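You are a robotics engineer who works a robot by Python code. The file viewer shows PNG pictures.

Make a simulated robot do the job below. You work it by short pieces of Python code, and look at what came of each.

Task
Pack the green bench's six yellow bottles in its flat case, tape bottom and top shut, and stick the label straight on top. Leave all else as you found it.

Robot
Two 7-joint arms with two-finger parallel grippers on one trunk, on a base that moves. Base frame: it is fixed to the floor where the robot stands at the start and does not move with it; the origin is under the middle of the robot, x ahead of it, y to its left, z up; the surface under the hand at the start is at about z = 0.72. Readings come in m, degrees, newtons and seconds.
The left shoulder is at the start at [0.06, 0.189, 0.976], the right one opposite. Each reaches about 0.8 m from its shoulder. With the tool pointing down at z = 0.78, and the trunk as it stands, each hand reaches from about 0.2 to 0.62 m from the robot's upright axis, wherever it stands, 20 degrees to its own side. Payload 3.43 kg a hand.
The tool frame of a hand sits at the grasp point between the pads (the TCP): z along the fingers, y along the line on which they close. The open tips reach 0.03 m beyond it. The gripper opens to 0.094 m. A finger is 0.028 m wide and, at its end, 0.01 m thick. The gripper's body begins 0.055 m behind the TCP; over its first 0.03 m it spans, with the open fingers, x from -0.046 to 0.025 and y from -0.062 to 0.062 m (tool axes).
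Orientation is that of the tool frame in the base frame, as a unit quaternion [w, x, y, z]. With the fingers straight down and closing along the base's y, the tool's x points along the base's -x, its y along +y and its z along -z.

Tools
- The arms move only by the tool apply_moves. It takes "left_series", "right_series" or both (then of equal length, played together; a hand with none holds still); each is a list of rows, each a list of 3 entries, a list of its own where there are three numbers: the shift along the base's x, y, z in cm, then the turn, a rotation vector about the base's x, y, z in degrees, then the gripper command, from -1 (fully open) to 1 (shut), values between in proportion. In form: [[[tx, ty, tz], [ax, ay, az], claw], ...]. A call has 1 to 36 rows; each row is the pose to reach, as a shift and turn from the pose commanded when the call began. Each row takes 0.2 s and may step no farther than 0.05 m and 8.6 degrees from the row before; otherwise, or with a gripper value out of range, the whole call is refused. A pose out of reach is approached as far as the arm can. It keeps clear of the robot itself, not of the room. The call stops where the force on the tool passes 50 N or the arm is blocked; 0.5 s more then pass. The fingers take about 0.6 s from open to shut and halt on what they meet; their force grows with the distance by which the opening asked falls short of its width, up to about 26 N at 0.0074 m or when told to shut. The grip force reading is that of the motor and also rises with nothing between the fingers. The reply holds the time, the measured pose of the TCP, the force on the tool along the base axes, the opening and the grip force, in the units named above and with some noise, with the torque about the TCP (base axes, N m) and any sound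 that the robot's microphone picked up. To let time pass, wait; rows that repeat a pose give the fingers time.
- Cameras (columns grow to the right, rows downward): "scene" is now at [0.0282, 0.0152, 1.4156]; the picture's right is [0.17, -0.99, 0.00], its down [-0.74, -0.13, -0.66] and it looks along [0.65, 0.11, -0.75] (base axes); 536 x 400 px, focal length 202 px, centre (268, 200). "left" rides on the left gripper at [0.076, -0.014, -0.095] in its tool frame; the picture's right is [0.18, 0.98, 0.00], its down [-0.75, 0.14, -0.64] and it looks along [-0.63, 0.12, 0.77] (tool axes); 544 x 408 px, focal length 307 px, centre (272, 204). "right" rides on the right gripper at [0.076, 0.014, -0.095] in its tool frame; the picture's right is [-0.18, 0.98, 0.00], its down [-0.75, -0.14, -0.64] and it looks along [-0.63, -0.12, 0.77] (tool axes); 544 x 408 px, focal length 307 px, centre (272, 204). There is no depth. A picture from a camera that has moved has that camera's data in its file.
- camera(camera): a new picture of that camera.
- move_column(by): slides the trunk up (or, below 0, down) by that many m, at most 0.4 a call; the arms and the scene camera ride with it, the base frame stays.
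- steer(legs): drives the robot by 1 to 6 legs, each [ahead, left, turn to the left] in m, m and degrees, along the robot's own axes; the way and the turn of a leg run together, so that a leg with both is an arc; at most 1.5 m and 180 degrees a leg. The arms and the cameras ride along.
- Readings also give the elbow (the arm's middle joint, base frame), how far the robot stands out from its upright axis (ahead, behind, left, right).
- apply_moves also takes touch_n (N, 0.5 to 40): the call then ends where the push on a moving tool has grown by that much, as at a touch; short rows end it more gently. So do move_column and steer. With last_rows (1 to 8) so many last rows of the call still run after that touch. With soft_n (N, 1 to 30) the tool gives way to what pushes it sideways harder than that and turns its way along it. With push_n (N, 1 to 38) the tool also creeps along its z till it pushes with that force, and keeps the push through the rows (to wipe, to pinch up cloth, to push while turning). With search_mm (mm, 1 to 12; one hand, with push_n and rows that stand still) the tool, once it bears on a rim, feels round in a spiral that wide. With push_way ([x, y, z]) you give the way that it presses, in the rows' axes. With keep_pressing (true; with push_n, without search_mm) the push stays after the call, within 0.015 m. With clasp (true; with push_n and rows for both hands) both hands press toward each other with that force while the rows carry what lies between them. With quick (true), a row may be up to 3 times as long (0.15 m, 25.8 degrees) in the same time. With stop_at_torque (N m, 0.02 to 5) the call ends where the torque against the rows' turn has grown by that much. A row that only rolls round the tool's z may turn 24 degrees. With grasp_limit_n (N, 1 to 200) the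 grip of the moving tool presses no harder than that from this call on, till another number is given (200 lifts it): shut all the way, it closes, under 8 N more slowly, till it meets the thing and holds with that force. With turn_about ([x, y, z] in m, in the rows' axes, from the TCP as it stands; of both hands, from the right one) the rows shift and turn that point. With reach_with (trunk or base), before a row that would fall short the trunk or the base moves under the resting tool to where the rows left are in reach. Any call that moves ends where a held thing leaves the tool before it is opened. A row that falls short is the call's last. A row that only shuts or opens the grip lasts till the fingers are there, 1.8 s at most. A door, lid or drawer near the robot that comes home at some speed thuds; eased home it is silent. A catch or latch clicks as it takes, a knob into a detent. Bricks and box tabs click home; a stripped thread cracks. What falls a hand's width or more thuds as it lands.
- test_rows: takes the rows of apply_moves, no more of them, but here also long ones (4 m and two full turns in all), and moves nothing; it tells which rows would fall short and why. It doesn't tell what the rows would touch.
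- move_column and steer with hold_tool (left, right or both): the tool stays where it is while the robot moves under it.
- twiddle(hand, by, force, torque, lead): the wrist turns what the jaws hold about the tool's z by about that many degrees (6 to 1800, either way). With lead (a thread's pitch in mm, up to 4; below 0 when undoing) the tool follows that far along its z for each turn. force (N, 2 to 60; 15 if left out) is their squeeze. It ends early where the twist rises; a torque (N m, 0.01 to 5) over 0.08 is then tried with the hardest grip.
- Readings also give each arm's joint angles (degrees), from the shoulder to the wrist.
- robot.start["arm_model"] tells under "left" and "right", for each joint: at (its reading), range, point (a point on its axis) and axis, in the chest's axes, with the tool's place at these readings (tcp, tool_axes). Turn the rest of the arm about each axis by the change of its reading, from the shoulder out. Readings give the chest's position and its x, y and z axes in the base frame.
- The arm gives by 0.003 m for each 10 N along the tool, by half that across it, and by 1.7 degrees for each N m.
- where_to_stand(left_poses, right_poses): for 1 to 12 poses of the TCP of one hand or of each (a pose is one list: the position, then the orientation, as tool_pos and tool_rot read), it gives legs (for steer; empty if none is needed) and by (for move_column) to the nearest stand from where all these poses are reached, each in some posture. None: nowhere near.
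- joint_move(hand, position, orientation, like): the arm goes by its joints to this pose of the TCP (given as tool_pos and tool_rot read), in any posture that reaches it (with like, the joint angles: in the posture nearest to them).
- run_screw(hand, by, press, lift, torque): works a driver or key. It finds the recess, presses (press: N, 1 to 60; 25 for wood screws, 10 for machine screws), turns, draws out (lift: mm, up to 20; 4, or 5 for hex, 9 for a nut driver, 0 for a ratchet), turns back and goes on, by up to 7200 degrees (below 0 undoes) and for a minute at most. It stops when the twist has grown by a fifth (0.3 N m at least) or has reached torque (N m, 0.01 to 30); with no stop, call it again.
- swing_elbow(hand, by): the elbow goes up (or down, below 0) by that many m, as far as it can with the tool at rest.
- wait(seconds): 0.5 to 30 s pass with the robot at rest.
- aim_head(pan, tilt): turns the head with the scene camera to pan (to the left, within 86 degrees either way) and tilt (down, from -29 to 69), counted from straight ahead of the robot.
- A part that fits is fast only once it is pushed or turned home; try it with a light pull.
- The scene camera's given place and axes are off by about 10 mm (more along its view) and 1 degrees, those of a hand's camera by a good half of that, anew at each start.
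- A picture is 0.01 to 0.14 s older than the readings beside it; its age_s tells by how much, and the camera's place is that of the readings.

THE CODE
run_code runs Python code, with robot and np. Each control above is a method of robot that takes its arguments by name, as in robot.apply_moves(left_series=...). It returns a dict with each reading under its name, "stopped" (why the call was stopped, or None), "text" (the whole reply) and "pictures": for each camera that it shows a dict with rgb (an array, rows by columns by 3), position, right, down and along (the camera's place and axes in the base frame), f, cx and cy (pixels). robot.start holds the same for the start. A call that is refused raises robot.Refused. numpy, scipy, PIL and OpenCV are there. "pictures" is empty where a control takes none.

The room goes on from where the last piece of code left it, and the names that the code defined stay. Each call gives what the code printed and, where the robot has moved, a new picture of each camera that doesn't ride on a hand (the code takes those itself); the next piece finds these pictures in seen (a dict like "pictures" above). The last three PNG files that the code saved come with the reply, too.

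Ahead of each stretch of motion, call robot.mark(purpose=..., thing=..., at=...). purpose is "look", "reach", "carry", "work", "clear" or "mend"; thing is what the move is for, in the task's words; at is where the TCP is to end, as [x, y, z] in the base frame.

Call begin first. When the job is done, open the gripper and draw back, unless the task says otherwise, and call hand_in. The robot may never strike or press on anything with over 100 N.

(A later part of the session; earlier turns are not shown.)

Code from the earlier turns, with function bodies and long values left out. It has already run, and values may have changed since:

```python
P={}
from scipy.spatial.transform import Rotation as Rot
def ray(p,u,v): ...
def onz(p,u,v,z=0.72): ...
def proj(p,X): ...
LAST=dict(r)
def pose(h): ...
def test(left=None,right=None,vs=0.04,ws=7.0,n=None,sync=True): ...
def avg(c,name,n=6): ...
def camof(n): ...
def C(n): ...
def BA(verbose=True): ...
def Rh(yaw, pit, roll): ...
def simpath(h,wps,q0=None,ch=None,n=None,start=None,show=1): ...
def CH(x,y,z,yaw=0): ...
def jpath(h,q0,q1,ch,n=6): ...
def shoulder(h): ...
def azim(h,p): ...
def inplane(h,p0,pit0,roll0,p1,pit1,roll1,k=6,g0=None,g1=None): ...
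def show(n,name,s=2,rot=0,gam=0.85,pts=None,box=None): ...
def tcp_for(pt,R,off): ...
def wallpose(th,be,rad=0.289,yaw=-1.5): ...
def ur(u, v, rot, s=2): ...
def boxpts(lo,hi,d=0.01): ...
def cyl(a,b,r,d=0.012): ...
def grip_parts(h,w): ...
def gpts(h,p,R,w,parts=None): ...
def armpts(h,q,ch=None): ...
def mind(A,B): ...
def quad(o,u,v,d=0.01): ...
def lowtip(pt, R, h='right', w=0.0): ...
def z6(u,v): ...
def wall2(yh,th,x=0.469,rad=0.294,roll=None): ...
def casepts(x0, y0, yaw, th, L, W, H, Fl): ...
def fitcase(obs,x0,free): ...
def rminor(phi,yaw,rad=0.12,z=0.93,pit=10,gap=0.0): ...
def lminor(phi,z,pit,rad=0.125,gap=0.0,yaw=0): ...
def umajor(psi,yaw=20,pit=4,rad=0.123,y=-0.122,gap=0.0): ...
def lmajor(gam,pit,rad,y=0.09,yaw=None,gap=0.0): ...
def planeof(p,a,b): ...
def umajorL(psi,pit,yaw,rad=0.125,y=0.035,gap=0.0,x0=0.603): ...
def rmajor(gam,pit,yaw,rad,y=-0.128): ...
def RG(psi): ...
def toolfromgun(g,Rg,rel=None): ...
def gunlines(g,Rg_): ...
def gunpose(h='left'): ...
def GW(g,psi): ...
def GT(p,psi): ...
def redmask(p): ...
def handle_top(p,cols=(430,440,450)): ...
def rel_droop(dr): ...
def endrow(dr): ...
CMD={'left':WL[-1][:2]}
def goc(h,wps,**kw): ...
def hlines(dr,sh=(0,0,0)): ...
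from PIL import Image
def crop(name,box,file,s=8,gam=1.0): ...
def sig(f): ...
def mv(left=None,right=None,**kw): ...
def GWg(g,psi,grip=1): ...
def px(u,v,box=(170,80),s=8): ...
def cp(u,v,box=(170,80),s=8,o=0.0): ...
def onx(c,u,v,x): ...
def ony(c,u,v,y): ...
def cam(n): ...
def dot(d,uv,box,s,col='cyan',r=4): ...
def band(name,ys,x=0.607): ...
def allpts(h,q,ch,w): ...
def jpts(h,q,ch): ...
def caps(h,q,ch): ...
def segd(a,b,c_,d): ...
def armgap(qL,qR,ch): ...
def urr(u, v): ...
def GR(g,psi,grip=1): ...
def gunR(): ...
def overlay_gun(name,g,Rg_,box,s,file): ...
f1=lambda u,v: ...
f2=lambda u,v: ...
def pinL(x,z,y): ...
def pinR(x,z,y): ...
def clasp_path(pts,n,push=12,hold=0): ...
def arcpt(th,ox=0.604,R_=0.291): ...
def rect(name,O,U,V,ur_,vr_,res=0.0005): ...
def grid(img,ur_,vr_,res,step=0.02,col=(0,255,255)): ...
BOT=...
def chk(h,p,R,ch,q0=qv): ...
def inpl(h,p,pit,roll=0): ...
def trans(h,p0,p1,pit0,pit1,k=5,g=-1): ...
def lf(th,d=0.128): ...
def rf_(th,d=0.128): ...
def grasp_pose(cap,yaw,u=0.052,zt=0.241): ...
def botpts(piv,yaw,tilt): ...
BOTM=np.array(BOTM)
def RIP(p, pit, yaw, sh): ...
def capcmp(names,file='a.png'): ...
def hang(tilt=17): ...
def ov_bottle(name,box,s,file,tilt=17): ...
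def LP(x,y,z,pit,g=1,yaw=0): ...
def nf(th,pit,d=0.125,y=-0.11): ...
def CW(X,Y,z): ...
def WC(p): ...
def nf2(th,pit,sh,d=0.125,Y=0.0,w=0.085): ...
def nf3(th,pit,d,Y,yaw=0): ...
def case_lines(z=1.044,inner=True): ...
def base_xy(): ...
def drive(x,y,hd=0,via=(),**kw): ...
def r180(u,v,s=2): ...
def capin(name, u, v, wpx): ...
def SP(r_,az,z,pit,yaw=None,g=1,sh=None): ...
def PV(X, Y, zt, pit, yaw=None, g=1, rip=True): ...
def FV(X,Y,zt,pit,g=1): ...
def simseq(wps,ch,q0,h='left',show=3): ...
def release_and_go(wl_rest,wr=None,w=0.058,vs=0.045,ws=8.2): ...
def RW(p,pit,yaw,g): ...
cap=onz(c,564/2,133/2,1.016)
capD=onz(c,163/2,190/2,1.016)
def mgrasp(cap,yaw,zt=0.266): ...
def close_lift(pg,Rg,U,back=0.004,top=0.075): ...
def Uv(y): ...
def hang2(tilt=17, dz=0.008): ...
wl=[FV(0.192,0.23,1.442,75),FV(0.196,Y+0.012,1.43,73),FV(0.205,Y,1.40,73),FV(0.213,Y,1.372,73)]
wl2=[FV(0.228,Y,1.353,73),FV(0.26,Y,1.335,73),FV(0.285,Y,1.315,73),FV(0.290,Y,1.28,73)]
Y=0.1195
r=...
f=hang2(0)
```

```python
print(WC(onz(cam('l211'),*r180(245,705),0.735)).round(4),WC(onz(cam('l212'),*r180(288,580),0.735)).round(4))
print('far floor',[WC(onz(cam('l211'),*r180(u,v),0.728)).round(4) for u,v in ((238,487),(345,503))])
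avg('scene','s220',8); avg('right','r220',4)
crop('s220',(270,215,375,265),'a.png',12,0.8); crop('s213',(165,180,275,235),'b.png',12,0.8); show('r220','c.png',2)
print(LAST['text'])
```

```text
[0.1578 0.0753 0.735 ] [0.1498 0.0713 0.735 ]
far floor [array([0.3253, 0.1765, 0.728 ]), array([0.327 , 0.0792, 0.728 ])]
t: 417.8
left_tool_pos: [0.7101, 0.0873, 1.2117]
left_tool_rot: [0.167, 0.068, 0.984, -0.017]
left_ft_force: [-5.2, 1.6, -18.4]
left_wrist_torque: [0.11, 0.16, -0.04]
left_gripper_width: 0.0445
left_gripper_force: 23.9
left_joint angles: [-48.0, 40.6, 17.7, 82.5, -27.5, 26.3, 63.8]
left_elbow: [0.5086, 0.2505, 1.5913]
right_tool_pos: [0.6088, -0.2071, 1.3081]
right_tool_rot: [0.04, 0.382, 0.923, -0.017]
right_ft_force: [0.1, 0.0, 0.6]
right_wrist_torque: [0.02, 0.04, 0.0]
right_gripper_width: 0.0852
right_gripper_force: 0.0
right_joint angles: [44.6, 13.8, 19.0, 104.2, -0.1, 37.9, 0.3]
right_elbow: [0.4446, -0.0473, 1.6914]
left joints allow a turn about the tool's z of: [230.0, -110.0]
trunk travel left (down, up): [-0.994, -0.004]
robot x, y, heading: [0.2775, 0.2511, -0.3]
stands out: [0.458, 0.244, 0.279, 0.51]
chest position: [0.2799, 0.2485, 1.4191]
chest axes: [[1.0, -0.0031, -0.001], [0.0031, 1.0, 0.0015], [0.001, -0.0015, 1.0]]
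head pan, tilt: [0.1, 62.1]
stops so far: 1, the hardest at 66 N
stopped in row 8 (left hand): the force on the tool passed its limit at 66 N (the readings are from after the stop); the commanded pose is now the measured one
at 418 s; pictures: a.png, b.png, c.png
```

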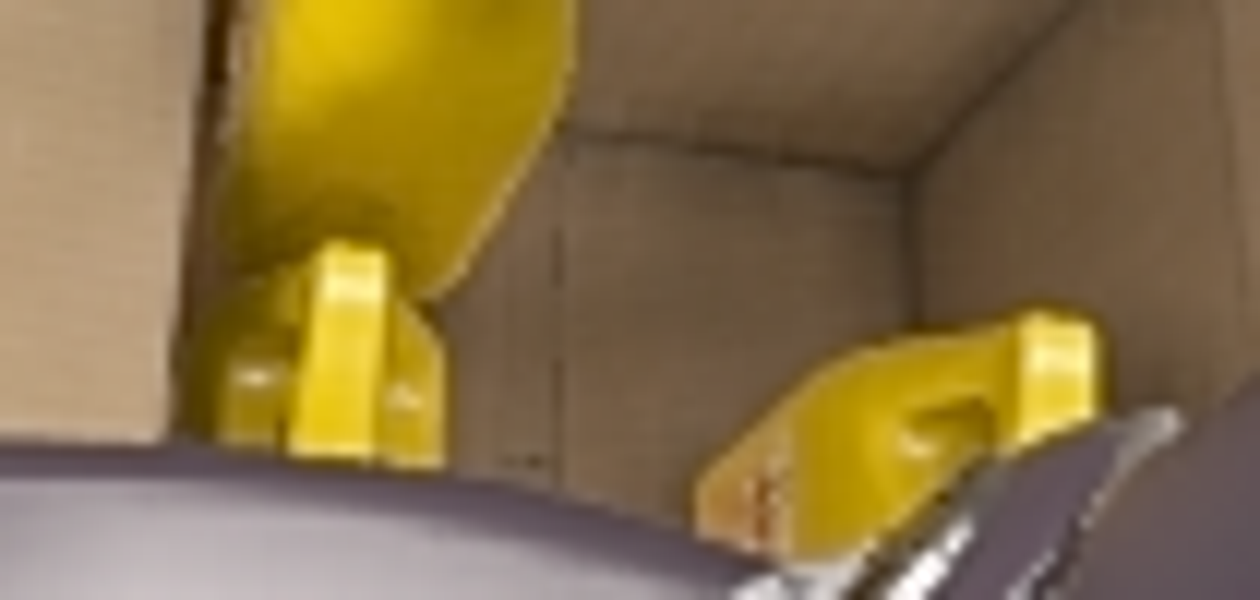

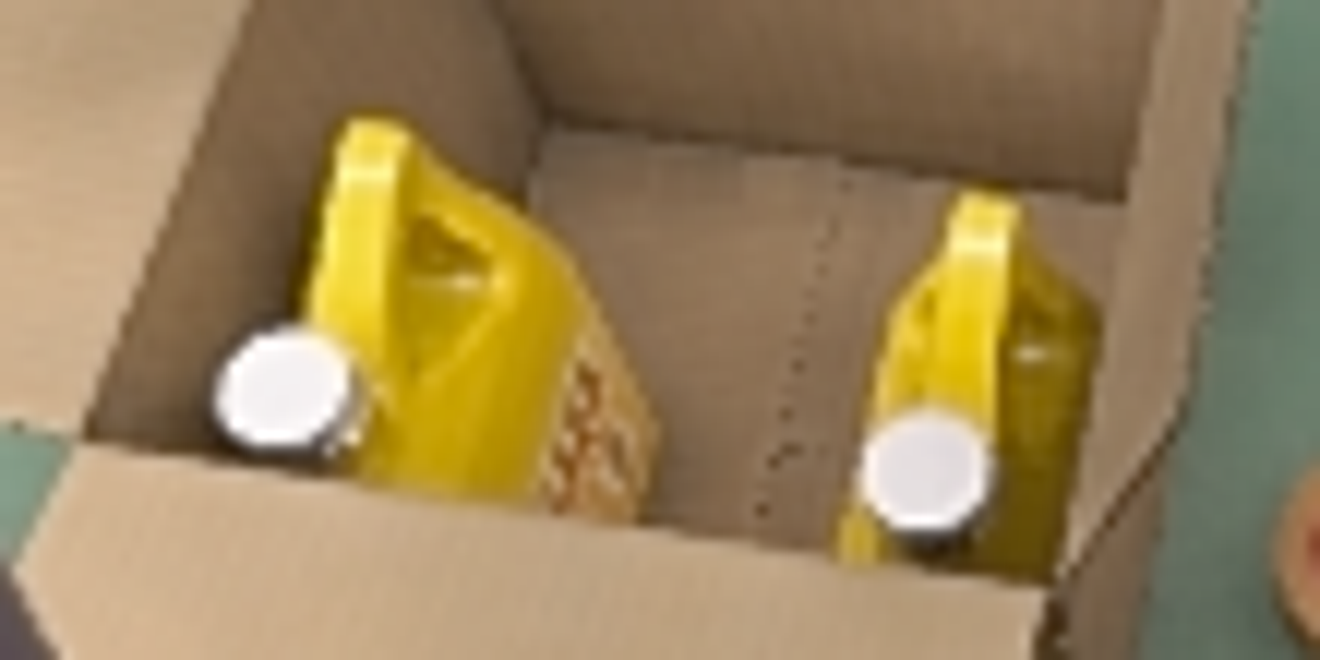

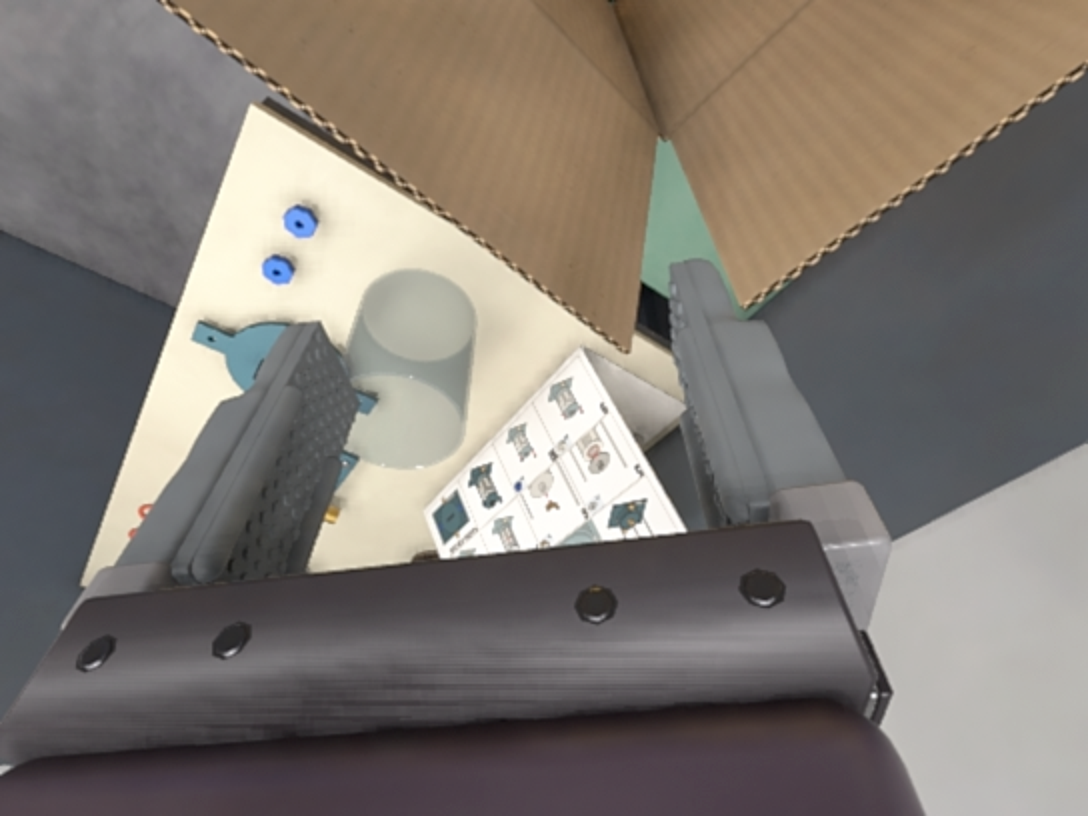

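```python
c=cam('s220'); U=lambda u,v:(270+u/12,215+v/12)
print('A apex far edge',WC(onz(c,*U(350,240),1.02)).round(4),'B apex',WC(onz(c,*U(1060,315),1.02)).round(4))
print('C foot',WC(onz(c,*U(440,298),0.905)).round(4),WC(onz(c,*U(465,275),0.905)).round(4),'C foot far',WC(onz(c,*U(560,90),0.905)).round(4))
print('floor far',WC(onz(c,*U(570,130),0.728)).round(4),WC(onz(c,*U(910,175),0.728)).round(4))
for n in ('s214','s218'):
    crop(n,(290,230,315,250),f'{n}.png',16,0.8)
crop('s220',(290,230,315,250),'s220.png',16,0.8)
I=Image.new('RGB',(1200,320))
for i,n in enumerate(('s214','s218','s220')): I.paste(Image.open(n+'.png'),(400*i,0))
I.save('a.png')
c2=cam('s213'); U2=lambda u,v:(165+u/12,180+v/12)
print('s213 A cap',WC(onz(c2,*U2(285,388),1.0235)).round(4),'apex',WC(onz(c2,*U2(375,118),1.02)).round(4),'B cap',WC(onz(c2,*U2(928,470),1.0235)).round(4),'apex',WC(onz(c2,*U2(985,192),1.02)).round(4))
print('rim',WC(onz(c2,*U2(85,442),1.044)).round(4),WC(onz(c2,*U2(1055,585),1.044)).round(4),'floor',WC(onz(c2,*U2(548,122),0.728)).round(4),WC(onz(c2,*U2(1125,200),0.728)).round(4))
def rbox(cap,yaw,f0=-0.028,f1=0.123,W=0.10,rc=0.02,zs=(0.004,0.18),z0=0.7203):
    U=Uv(yaw); V=Uv(yaw+90); pts=[]
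    for (cu,cv,a0) in ((f1-rc,W/2-rc,0),(f0+rc,W/2-rc,90),(f0+rc,-W/2+rc,180),(f1-rc,-W/2+rc,270)):
        for a in np.radians(a0+np.linspace(0,90,5)): pts.append((cu+rc*np.cos(a),cv+rc*np.sin(a)))
    L=[]
    for z in zs:
        Q=[np.array([cap[0],cap[1],z0+z])+u*U+v*V for u,v in pts]; L+=[[Q[i],Q[(i+1)%len(Q)]] for i in range(len(Q))]
    return L
show('l214','b.png',3,pts=rbox(cap,-17.8)+rbox(capD,-5),box=(0,0,360,160))
show('s214','c.png',14,pts=rbox([0.7872,0.7071],-17.8),box=(155,163,218,228))
```

```text
A apex far edge [0.1475 0.1213 1.02  ] B apex [ 0.1555 -0.121   1.02  ]
C foot [0.1695 0.0721 0.905 ] [0.1802 0.0629 0.905 ] C foot far [0.2641 0.0282 0.905 ]
floor far [ 0.3209 -0.0119  0.728 ] [ 0.3211 -0.1736  0.728 ]
s213 A cap [0.0377 0.122  1.0235] apex [0.1557 0.1266 1.02  ] B cap [ 0.0393 -0.1177  1.0235] apex [ 0.157  -0.1155  1.02  ]
rim [-0.0006  0.175   1.044 ] [-0.0045 -0.1734  1.044 ] floor [0.3237 0.1795 0.728 ] [ 0.3204 -0.1311  0.728 ]
at 418 s; pictures: a.png, b.png, c.png
```

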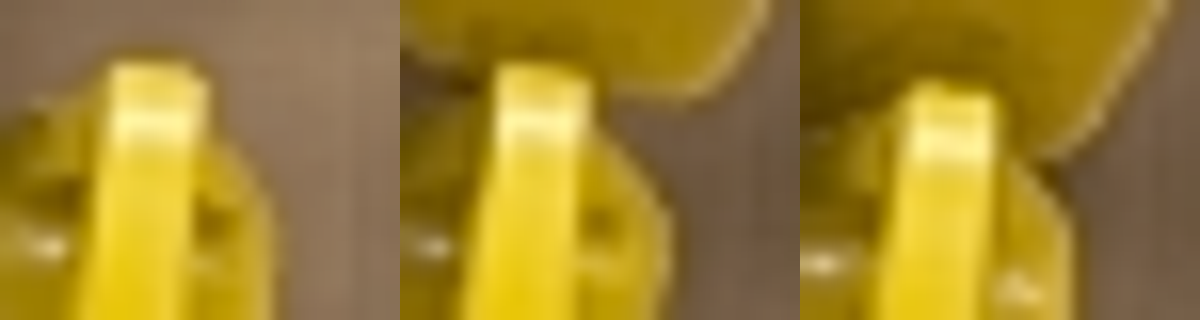

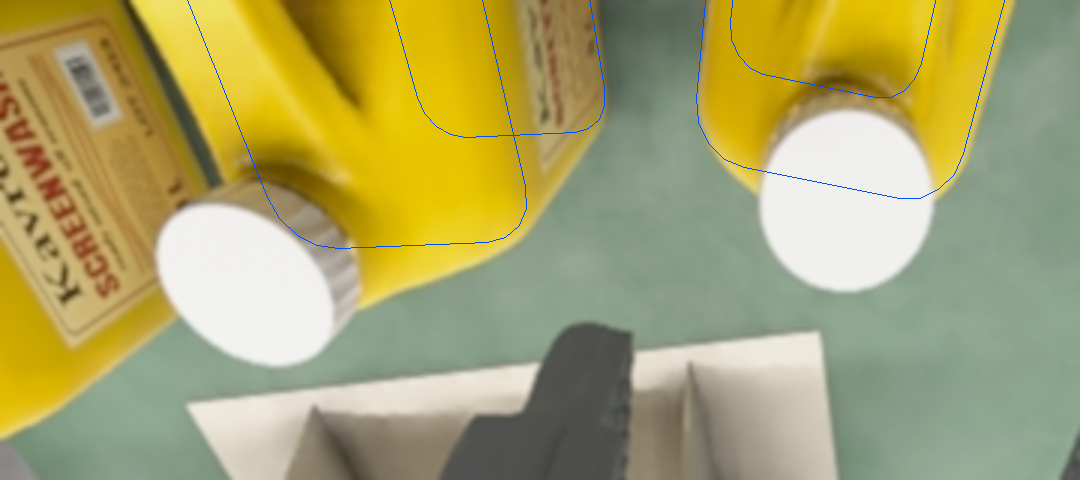

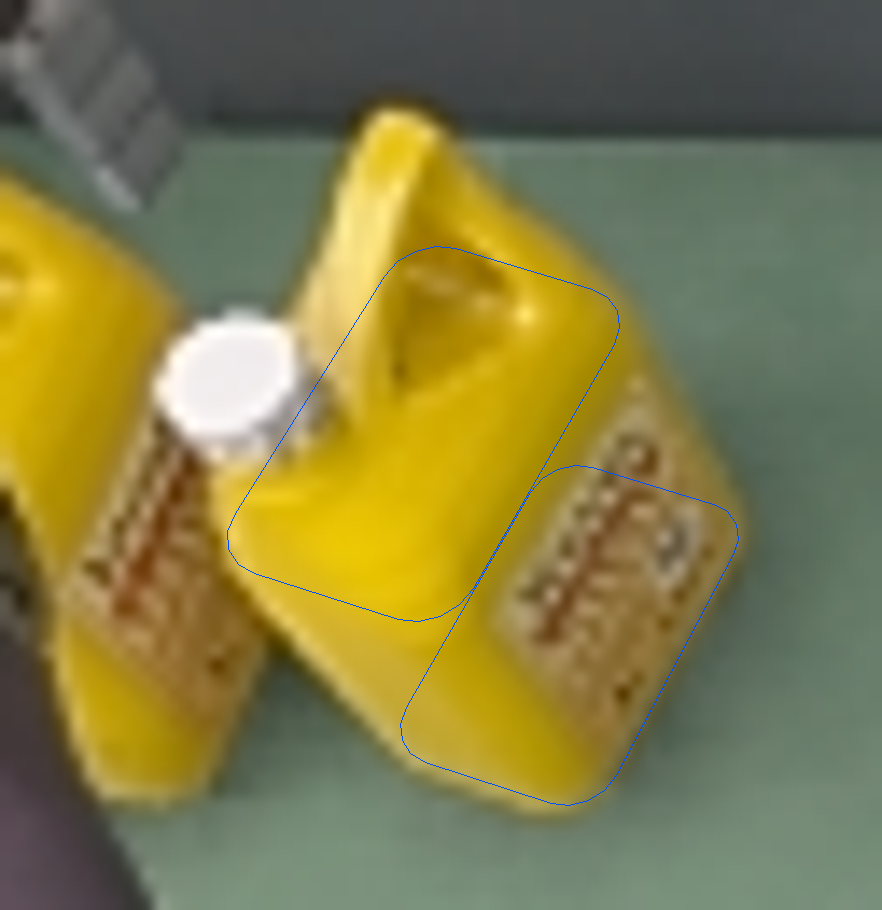

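```python
CMD.clear()
robot.mark(purpose='mend',thing='yellow bottle',at=list(FV(0.286,0.117,1.03,73)[0].round(3)))
r=mv(left=[FV(0.296,0.112,1.222,72),FV(0.286,0.117,1.228,73)],n=4,hold=1); p,R=pose('left'); print(WC(p+R.apply([0,0,0.018])).round(4))
```

```text
t 419.1 stopped: None
left pos [0.7021 0.0971 1.2232] z [ 0.284 -0.045 -0.958] y [ 0.138  0.99  -0.006] F [4.4, -3.4, -38.1] T [-0.01, 0.01, 0.02] w 0.0444 gf 23.4 q [-47.7, 37.4, 17.3, 86.0, -23.2, 27.6, 59.6]
  | left joints allow a turn about the tool's z of: [230.0, -110.0]
  | robot x, y, heading: [0.2777, 0.2511, -0.3]
  | chest position: [0.2854, 0.2465, 1.4197]
  | stops so far: 1, the hardest at 66 N
[0.29   0.1172 1.206 ]
at 419 s; pictures: scene
```

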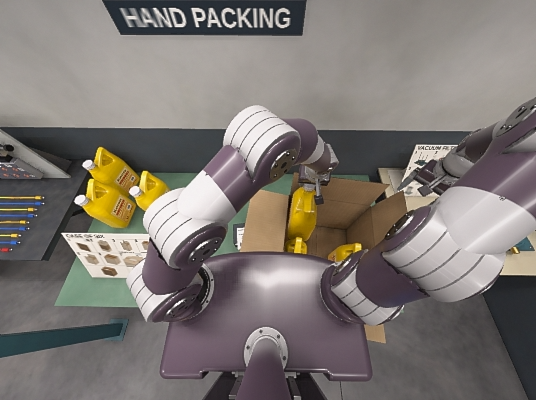

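```python
for k in P:
    c=P[k]; a=np.array(c['along']); p=np.array(c['position'])
    if k[0] in 'lr':
        cc=cam(k); vis=[]
        for nm,((x,y),yw) in BOT.items():
            X=np.array([x+0.05,y,0.87])
            if (X-p)@a>0.05:
                u,v=proj(cc,X)
                if 20<u<524 and 20<v<388: vis.append((nm,round(float(np.linalg.norm(X-p)),2)))
        if vis: print(k,p.round(2),vis)
avg('scene','s221',6); avg('left','l221',3)
I=Image.new('RGB',(1600,320))
for i,n in enumerate(('s214','s218','s220','s221')):
    crop(n,(290,230,315,250),'t.png',16,0.8); I.paste(Image.open('t.png'),(400*i,0))
I.save('a.png'); capcmp(['l218','l219','l221'],'b.png')
```

```text
left0 [0.3  0.16 1.04] [('A', 0.58)]
l1 [0.28 0.47 1.  ] [('A', 0.46), ('B', 0.68), ('C', 0.62), ('D', 0.71), ('E', 0.83)]
l2 [0.16 0.66 0.92] [('C', 0.69), ('D', 0.72), ('E', 0.78), ('F', 0.98)]
l3 [0.32 0.58 0.93] [('A', 0.4), ('C', 0.53), ('D', 0.6), ('E', 0.71), ('F', 0.89)]
r5 [ 0.29 -0.35  0.83] [('A', 0.97), ('B', 1.01), ('C', 1.19), ('D', 1.34), ('E', 1.54), ('F', 1.66)]
r6 [ 0.29 -0.35  0.83] [('A', 0.97), ('B', 1.01), ('C', 1.19), ('D', 1.34), ('E', 1.54), ('F', 1.66)]
r7 [ 0.29 -0.35  0.83] [('A', 0.97), ('B', 1.01), ('C', 1.19), ('D', 1.34), ('E', 1.54), ('F', 1.66)]
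r8 [ 0.29 -0.35  0.83] [('A', 0.97), ('B', 1.01), ('C', 1.19), ('D', 1.34), ('E', 1.54), ('F', 1.66)]
r9 [ 0.29 -0.35  0.83] [('A', 0.97), ('B', 1.01), ('C', 1.19), ('D', 1.34), ('E', 1.54), ('F', 1.66)]
r10 [ 0.29 -0.35  0.83] [('A', 0.97), ('B', 1.01), ('C', 1.19), ('D', 1.34), ('E', 1.54), ('F', 1.66)]
r11 [ 0.29 -0.35  0.83] [('A', 0.97), ('B', 1.01), ('C', 1.19), ('D', 1.34), ('E', 1.54), ('F', 1.66)]
r12 [ 0.29 -0.35  0.83] [('A', 0.97), ('B', 1.01), ('C', 1.19), ('D', 1.34), ('E', 1.54), ('F', 1.66)]
r13 [ 0.4  -0.18  0.79] [('A', 0.78), ('B', 0.82), ('C', 1.0), ('D', 1.15), ('E', 1.35), ('F', 1.47)]
r14 [ 0.38 -0.12  0.79] [('A', 0.73), ('B', 0.78), ('C', 0.95), ('D', 1.1), ('F', 1.42)]
r18 [ 0.54 -0.13  0.94] [('B', 0.69)]
r19 [ 0.42 -0.16  0.94] [('A', 0.75), ('B', 0.79), ('C', 0.96), ('D', 1.12), ('E', 1.32), ('F', 1.44)]
l20 [ 0.47 -0.    0.77] [('B', 0.65)]
r21 [ 0.5  -0.22  0.93] [('A', 0.79), ('B', 0.79), ('C', 1.0), ('D', 1.16), ('E', 1.37), ('F', 1.47)]
r27 [ 0.35 -0.2   0.83] [('A', 0.82), ('B', 0.86), ('C', 1.03), ('F', 1.51)]
r28 [ 0.37 -0.2   0.83] [('B', 0.85), ('C', 1.02)]
r29 [ 0.33 -0.2   0.82] [('A', 0.83), ('B', 0.88), ('C', 1.05), ('D', 1.2), ('F', 1.52)]
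r30 [ 0.33 -0.2   0.82] [('A', 0.83), ('B', 0.88), ('C', 1.05), ('D', 1.2), ('F', 1.52)]
r31 [ 0.35 -0.2   0.82] [('A', 0.81), ('B', 0.86), ('C', 1.03), ('D', 1.18), ('F', 1.51)]
r32 [ 0.35 -0.2   0.82] [('A', 0.81), ('B', 0.86), ('C', 1.03), ('D', 1.18), ('F', 1.51)]
r33 [ 0.5  -0.25  0.87] [('A', 0.81), ('B', 0.81), ('C', 1.02), ('D', 1.18), ('E', 1.39), ('F', 1.5)]
r34 [ 0.52 -0.25  0.87] [('A', 0.81), ('B', 0.8), ('C', 1.02), ('D', 1.18), ('E', 1.39), ('F', 1.5)]
l35 [0.51 0.29 0.81] [('E', 0.87)]
l36 [0.5  0.33 0.77] [('E', 0.84)]
l37 [0.5  0.33 0.83] [('E', 0.83)]
r38 [ 0.51 -0.25  0.87] [('A', 0.81), ('B', 0.8), ('C', 1.02), ('D', 1.18), ('E', 1.39), ('F', 1.5)]
l38 [0.24 0.21 0.92] [('A', 0.57), ('B', 0.73), ('C', 0.78), ('D', 0.9), ('F', 1.22)]
l39 [0.34 0.17 0.9 ] [('A', 0.52), ('B', 0.66), ('C', 0.74)]
r40 [ 0.52 -0.25  0.87] [('A', 0.81), ('B', 0.8), ('C', 1.01), ('D', 1.18), ('E', 1.39), ('F', 1.49)]
l41 [0.41 0.41 0.9 ] [('B', 0.53)]
l42 [0.38 0.38 0.9 ] [('B', 0.57)]
l43 [0.28 0.04 0.89] [('A', 0.66), ('B', 0.77), ('C', 0.87), ('D', 1.01), ('F', 1.33)]
r43 [ 0.52 -0.25  0.87] [('A', 0.8), ('B', 0.8), ('C', 1.01), ('D', 1.18), ('E', 1.39), ('F', 1.49)]
r44 [ 0.52 -0.25  0.87] [('A', 0.8), ('B', 0.8), ('C', 1.01), ('D', 1.18), ('E', 1.39), ('F', 1.49)]
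l44 [ 0.29 -0.03  0.88] [('A', 0.71), ('B', 0.8), ('C', 0.92), ('D', 1.07), ('F', 1.39)]
l_a [0.4  0.37 0.89] [('B', 0.55)]
r_a [ 0.61 -0.32  0.88] [('A', 0.86), ('B', 0.82), ('C', 1.06), ('D', 1.23), ('E', 1.45), ('F', 1.54)]
l_g1 [ 0.33 -0.44  0.85] [('B', 1.06)]
l_g2 [ 0.37 -0.43  0.74] [('B', 1.04)]
l_g3 [ 0.3  -0.34  0.88] [('B', 1.0)]
l_f [0.53 0.19 1.34] [('A', 0.61), ('B', 0.67), ('C', 0.76)]
l_h [0.6  0.51 1.25] [('A', 0.39), ('B', 0.51), ('C', 0.49), ('D', 0.58)]
l_i [0.63 0.52 1.09] [('A', 0.24), ('B', 0.39), ('C', 0.36)]
l_j [0.64 0.51 1.09] [('A', 0.24), ('B', 0.39), ('C', 0.36)]
l_k [0.47 0.1  1.15] [('B', 0.64)]
l_k1 [0.56 0.41 1.51] [('B', 0.74), ('C', 0.76), ('D', 0.84), ('F', 1.08)]
l_k2 [0.58 0.52 1.15] [('A', 0.31), ('B', 0.47), ('C', 0.43)]
l_k3 [0.48 0.1  1.51] [('A', 0.81), ('B', 0.86), ('C', 0.96)]
l200 [0.47 0.1  1.15] [('B', 0.64)]
r201 [0.23 0.02 1.24] [('B', 0.9)]
l202 [0.47 0.1  1.15] [('B', 0.64)]
l203 [0.4  0.12 1.13] [('B', 0.67)]
l204 [0.37 0.13 1.12] [('B', 0.69)]
l205 [0.53 0.15 1.29] [('B', 0.65)]
l206 [0.78 0.43 1.29] [('B', 0.45)]
l207 [0.79 0.41 1.11] [('B', 0.28)]
l208 [0.8  0.42 1.18] [('B', 0.34)]
l209 [0.63 0.43 1.51] [('B', 0.71)]
l210 [ 0.43 -0.03  1.51] [('B', 0.94)]
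l214 [0.87 0.7  1.27] [('A', 0.46)]
l215 [0.87 0.7  1.11] [('A', 0.33)]
l216 [0.87 0.69 1.18] [('A', 0.39)]
l217 [0.56 0.35 1.52] [('B', 0.76), ('C', 0.79)]
l218 [0.6  0.09 1.35] [('B', 0.68)]
l219 [0.6  0.09 1.28] [('B', 0.63)]
at 419 s; pictures: t.png, a.png, b.png
```

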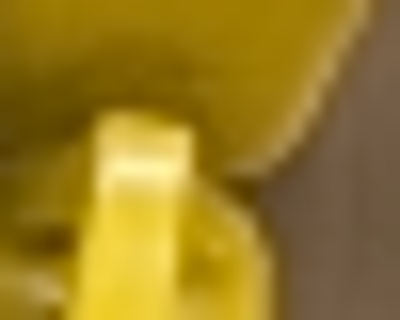

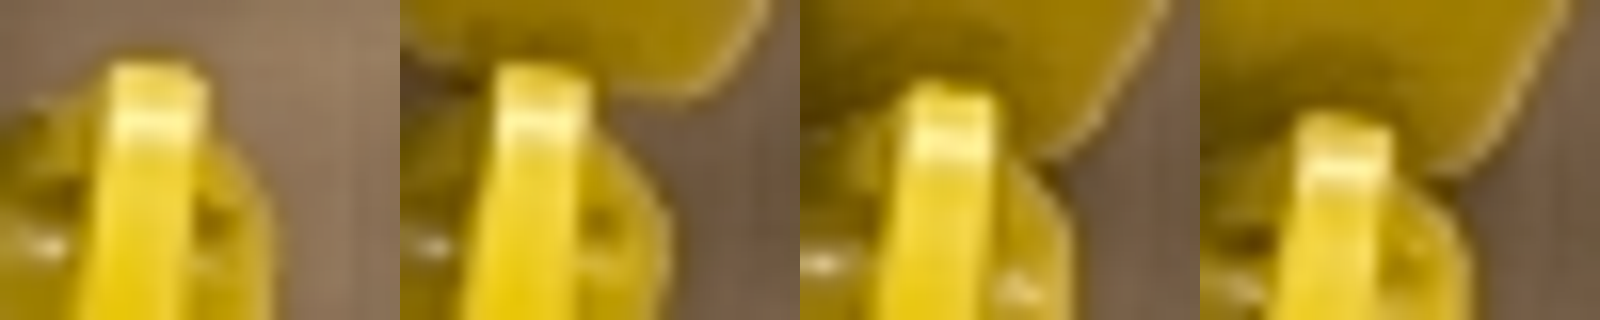

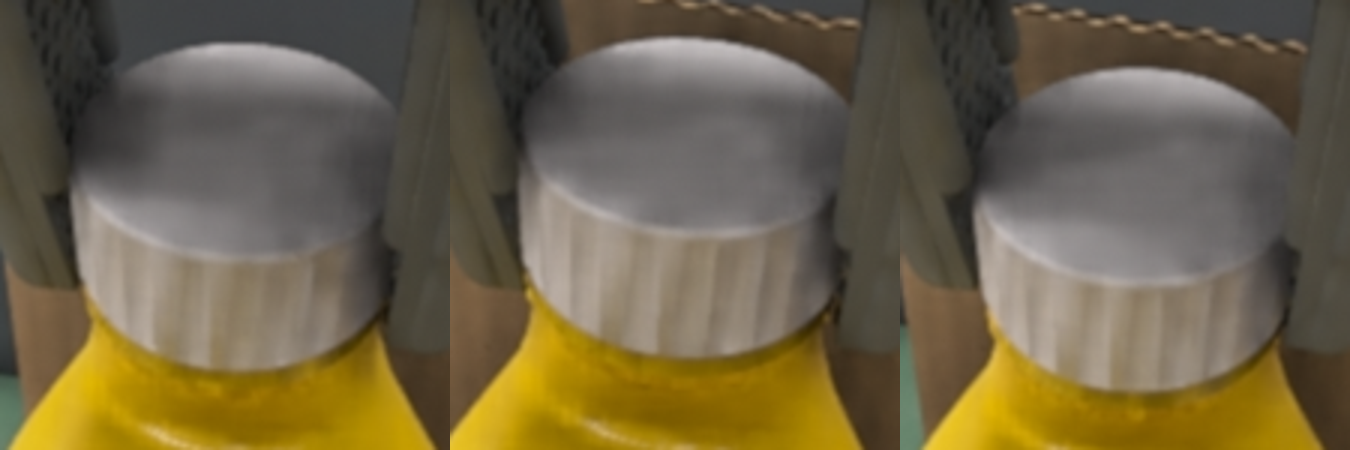

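```python
for n,(u,v) in (('s214',(160,62)),('s218',(145,62)),('s220',(150,82)),('s221',(145,115))):
    print(n,WC(onz(cam(n),290+u/16,230+v/16,1.02)).round(4))
show('l_f','a.png',2,rot=180); 
I=Image.new('RGB',(1632,816))
for i,n in enumerate(('r18','r19','r21','l39','l3','l1')):
    I.paste(Image.fromarray(np.clip(P[n]['rgb'],0,255).astype(np.uint8)),(544*(i%3),408*(i//3)))
I.save('b.png')
```

```text
s214 [0.1539 0.1207 1.02  ]
s218 [0.154  0.1214 1.02  ]
s220 [0.1471 0.1204 1.02  ]
s221 [0.1425 0.1196 1.02  ]
at 419 s; pictures: a.png, b.png
```

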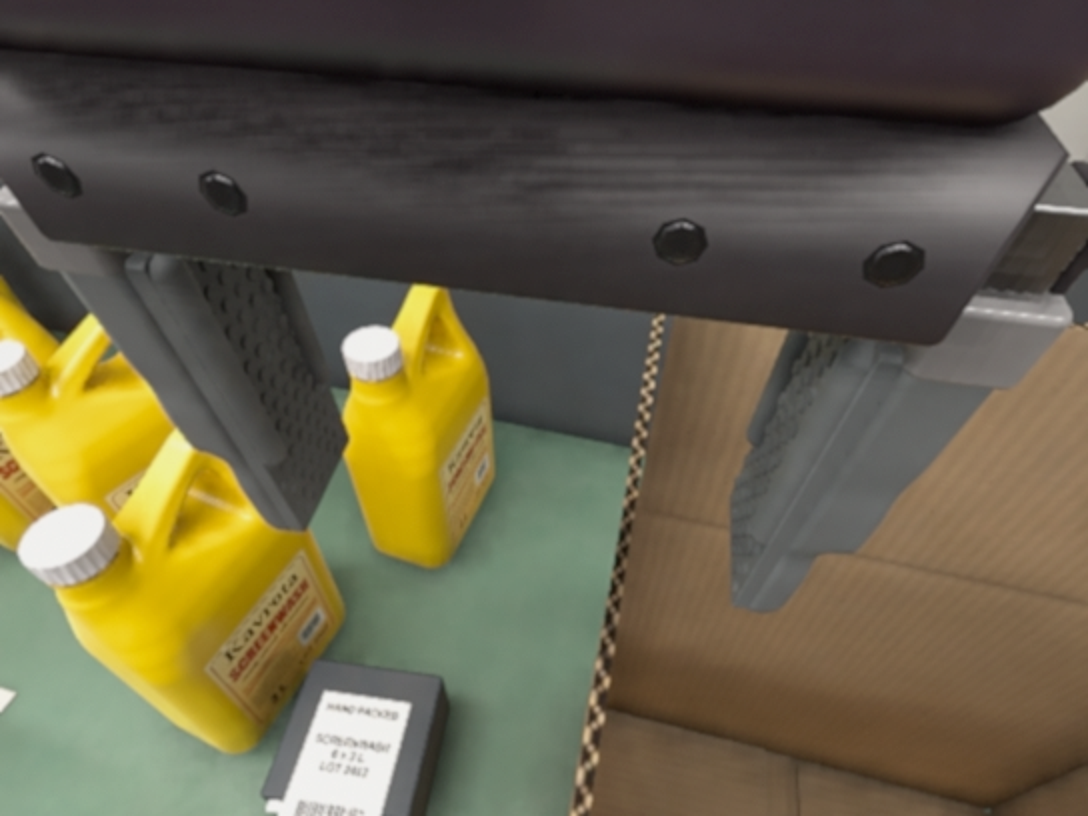

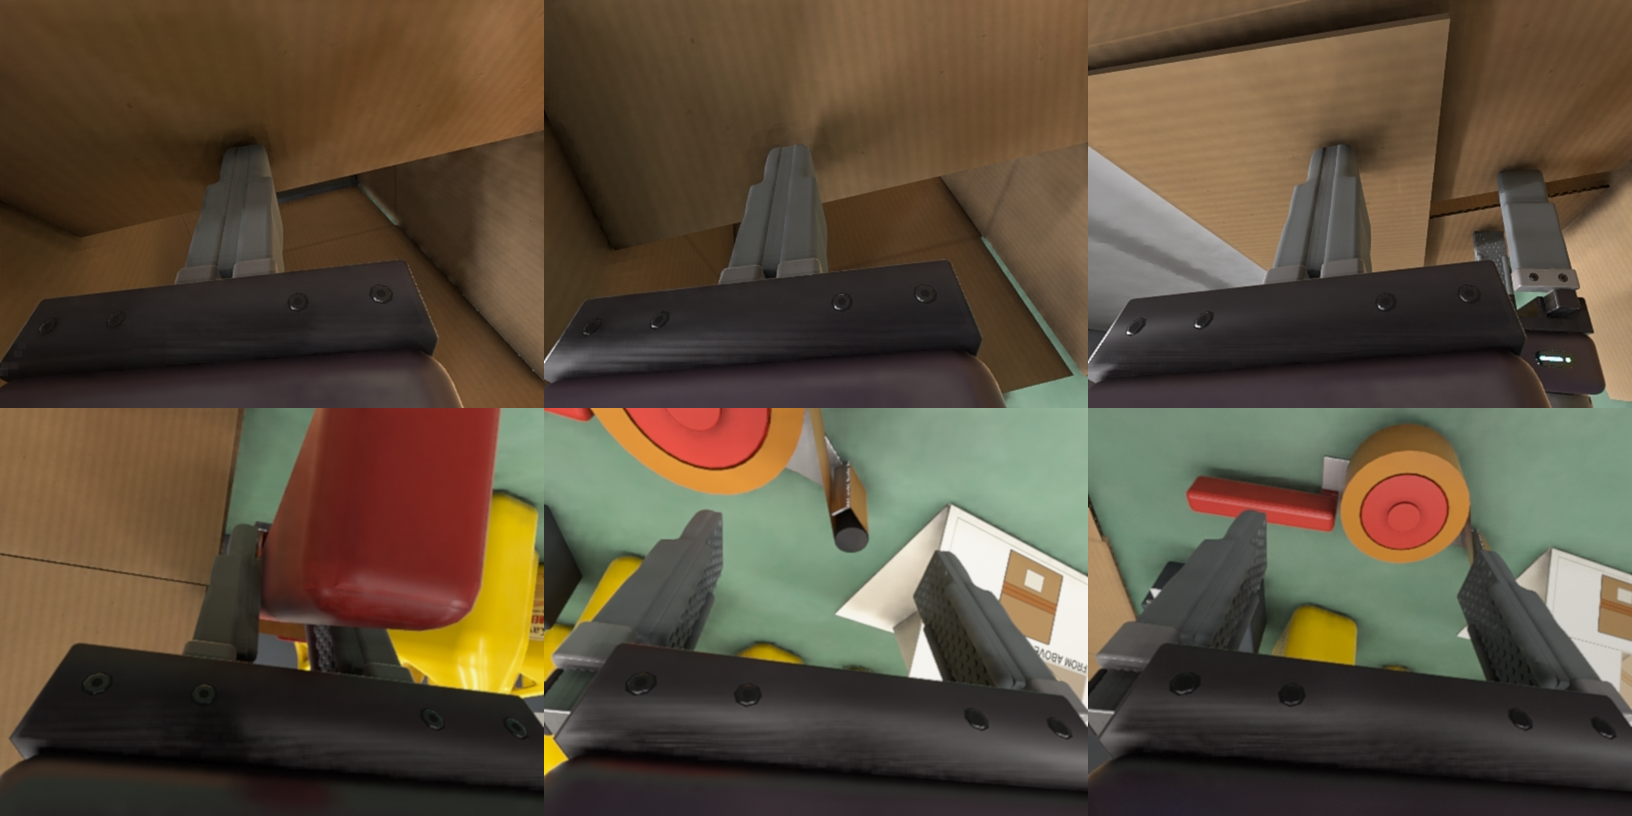

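```python
pL,RL=CMD['left']
wr=[(np.array([0.575,-0.15,1.30]),Rh(20,90,0),-1),(CW(0.155,-0.10,1.27),Rh(70,90,0),-1),(CW(0.155,-0.095,1.19),Rh(82,90,0),-1)]
wl=[(pL+[0,0,-0.004],RL,1)]*3
r=test(left=wl,right=wr)
if 'every row' in r['text']:
    robot.mark(purpose='look',thing='yellow bottles in the case',at=list(wr[-1][0].round(3)))
    r=mv(left=wl,right=wr,hold=1)
    avg('right','r222',6); show('r222','a.png',2.4,rot=180,gam=0.7); avg('left','l222',2); capcmp(['l221','l222'],'b.png')
```

```text
19 rows: every row is in reach
t 424.2 stopped: None
left pos [0.7023 0.0945 1.2226] z [ 0.292 -0.049 -0.955] y [ 0.135  0.991 -0.01 ] F [7.4, -2.3, -32.3] T [-0.09, -0.13, 0.03] w 0.0443 gf 23.8 q [-47.7, 37.6, 17.5, 85.7, -23.8, 27.2, 60.3]
right pos [ 0.5419 -0.0915  1.1905] z [ 0.002  0.004 -1.   ] y [-0.99   0.142 -0.001] F [0.2, 0.0, -0.8] T [-0.02, -0.02, -0.04] w 0.0928 gf 0.1 q [37.3, 10.0, 37.5, 122.5, 1.0, 10.0, -120.2]
  | left joints allow a turn about the tool's z of: [230.0, -110.0]
  | right joints allow a turn about the tool's z of: [290.0, -50.0]
  | robot x, y, heading: [0.2776, 0.2511, -0.3]
  | chest position: [0.2846, 0.2479, 1.4196]
  | stops so far: 1, the hardest at 66 N
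at 424 s; pictures: scene, a.png, b.png
```

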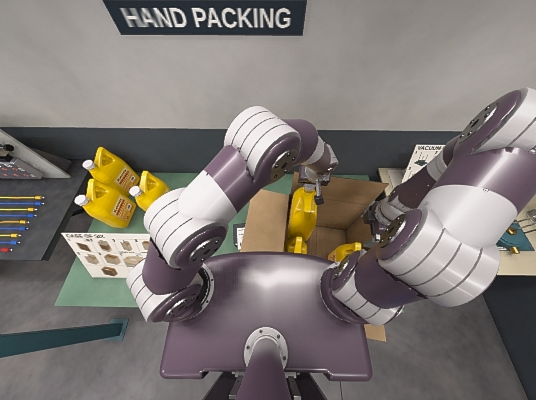

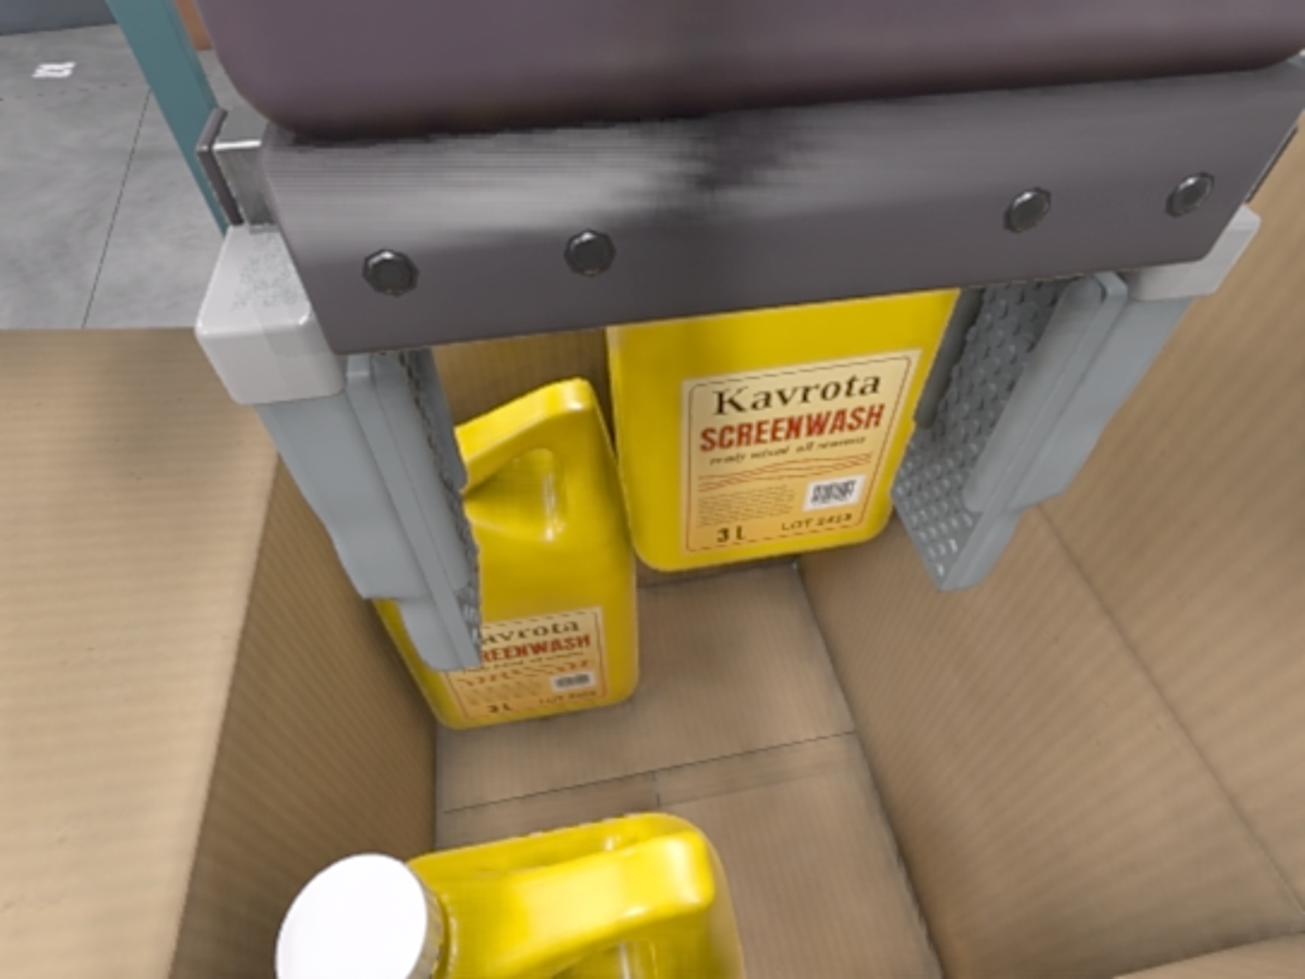

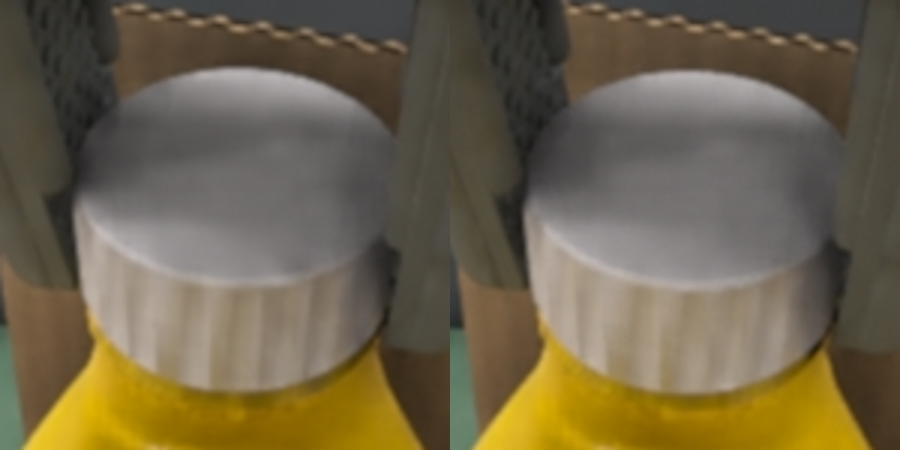

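```python
c=cam('r222'); rr=lambda u,v:(544-u/2.4,408-v/2.4)
print('floor: far-left corner',WC(onz(c,*rr(797,563),0.728)).round(4),'far at seam',WC(onz(c,*rr(855,731),0.728)).round(4),'near at seam',WC(onz(c,*rr(437,811),0.728)).round(4),WC(onz(c,*rr(437,735),0.728)).round(4))
print('rim near',[WC(onz(c,*rr(u,v),1.044)).round(4) for u,v in ((280,450),(170,975))],'far',[WC(onz(c,*rr(u,v),1.044)).round(4) for u,v in ((1040,507),(1300,920))])
def onY(c,u,v,Y):
    d=ray(c,u,v); n=CW(0,1,0)-CW(0,0,0); t=((CW(0,Y,0)-c['position'])@n)/(d@n); return WC(c['position']+t*d)
print('A side bottom edge',[WC(onz(c,*rr(u,v),0.731)).round(4) for u,v in ((460,728),(615,704))])
for Y in (0.068,0.075,0.085):
    print(Y,'A front',[onY(c,*rr(u,v),Y).round(4) for u,v in ((372,600),(437,718))],'A back',[onY(c,*rr(u,v),Y).round(4) for u,v in ((636,570),(639,685))])
    print(Y,'C back',[onY(c,*rr(u,v),Y).round(4) for u,v in ((606,330),(633,545))],'C front',[onY(c,*rr(u,v),Y).round(4) for u,v in ((960,292),(888,525))])
print('A label',[onY(c,*rr(u,v),0.069).round(4) for u,v in ((600,607),(607,696),(465,716))],'C label',[onY(c,*rr(u,v),0.064).round(4) for u,v in ((682,380),(920,349),(686,554),(866,526))])
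crop('r222',(150,80,420,300),'a.png',5,0.7); Image.open('a.png').rotate(180).save('a.png')
```

```text
floor: far-left corner [0.3252 0.1788 0.728 ] far at seam [0.3214 0.0186 0.728 ] near at seam [-0.0001  0.0178  0.728 ] [-0.0002  0.0754  0.728 ]
rim near [array([-0.0008,  0.0847,  1.044 ]), array([-0.0038, -0.1206,  1.044 ])] far [array([ 0.3243, -0.0101,  1.044 ]), array([ 0.3196, -0.167 ,  1.044 ])]
A side bottom edge [array([0.0181, 0.0764, 0.731 ]), array([0.14  , 0.0737, 0.731 ])]
0.068 A front [array([0.0105, 0.068 , 0.9367]), array([0.01  , 0.068 , 0.7738])] A back [array([0.1597, 0.068 , 0.9256]), array([0.1591, 0.068 , 0.77  ])]
0.068 C back [array([0.1507, 0.068 , 1.1031]), array([0.1585, 0.068 , 0.9513])] C front [array([0.3053, 0.068 , 1.1014]), array([0.3161, 0.068 , 0.9318])]
0.075 A front [array([0.0072, 0.075 , 0.9265]), array([0.0066, 0.075 , 0.7588])] A back [array([0.1607, 0.075 , 0.915 ]), array([0.1601, 0.075 , 0.7549])]
0.075 C back [array([0.1514, 0.075 , 1.0977]), array([0.1594, 0.075 , 0.9415])] C front [array([0.3106, 0.075 , 1.0958]), array([0.3217, 0.075 , 0.9214])]
0.085 A front [array([0.0024, 0.085 , 0.9118]), array([0.0018, 0.085 , 0.7373])] A back [array([0.1621, 0.085 , 0.8999]), array([0.1615, 0.085 , 0.7333])]
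0.085 C back [array([0.1525, 0.085 , 1.0899]), array([0.1608, 0.085 , 0.9274])] C front [array([0.318, 0.085, 1.088]), array([0.3296, 0.085 , 0.9065])]
A label [array([0.1362, 0.069 , 0.8889]), array([0.1343, 0.069 , 0.7585]), array([0.0288, 0.069 , 0.7668])] C label [array([0.1823, 0.064 , 1.0746]), array([0.2929, 0.064 , 1.0751]), array([0.1887, 0.064 , 0.9401]), array([0.2984, 0.064 , 0.9403])]
at 424 s; pictures: a.png
```

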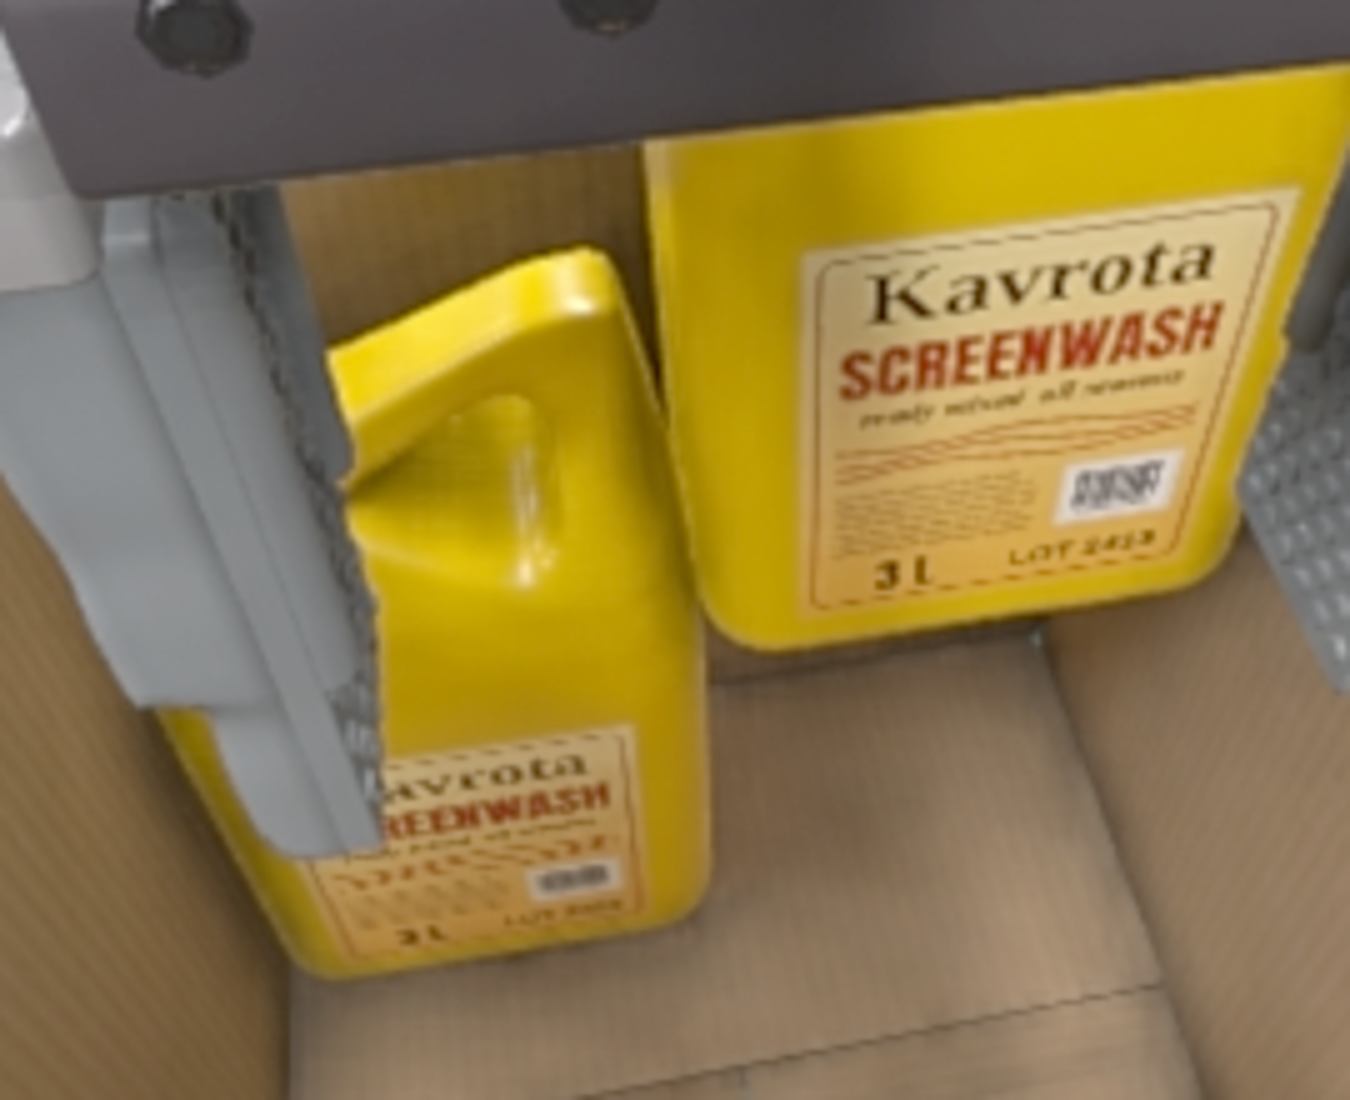

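```python
def cappos(name,u,v,wpx):
    c=cam(name); d=ray(c,u,v); return c['position']+d*(0.046*c['f']/wpx)/(d@c['along'])
print(WC(cappos('l222',286.7,170.7,108)).round(4))
pL,RL=CMD['left']; ex=CW(1,0,0)-CW(0,0,0)
robot.mark(purpose='mend',thing='yellow bottle',at=list((pL+ex*0.011).round(3)))
r=mv(left=[(pL+ex*0.011+[0,0,-0.001],RL,1)],n=3,hold=2); p,R=pose('left'); print(WC(p+R.apply([0,0,0.018])).round(4))
avg('right','r223',4); crop('r223',(150,80,420,300),'a.png',4,0.7); Image.open('a.png').rotate(180).save('a.png')
```

```text
[0.2901 0.1168 1.2088]
t 425.2 stopped: None
left pos [0.7042 0.0966 1.2223] z [ 0.281 -0.047 -0.959] y [ 0.138  0.99  -0.008] F [-14.3, 0.6, -29.8] T [-0.17, 0.18, -0.04] w 0.0443 gf 23.6 q [-46.8, 39.3, 16.5, 84.1, -21.2, 28.4, 56.8]
  | left joints allow a turn about the tool's z of: [230.0, -110.0]
  | robot x, y, heading: [0.2773, 0.2511, -0.3]
  | chest position: [0.2776, 0.2483, 1.4197]
  | stops so far: 1, the hardest at 66 N
[0.2921 0.117  1.205 ]
at 425 s; pictures: scene, a.png
```

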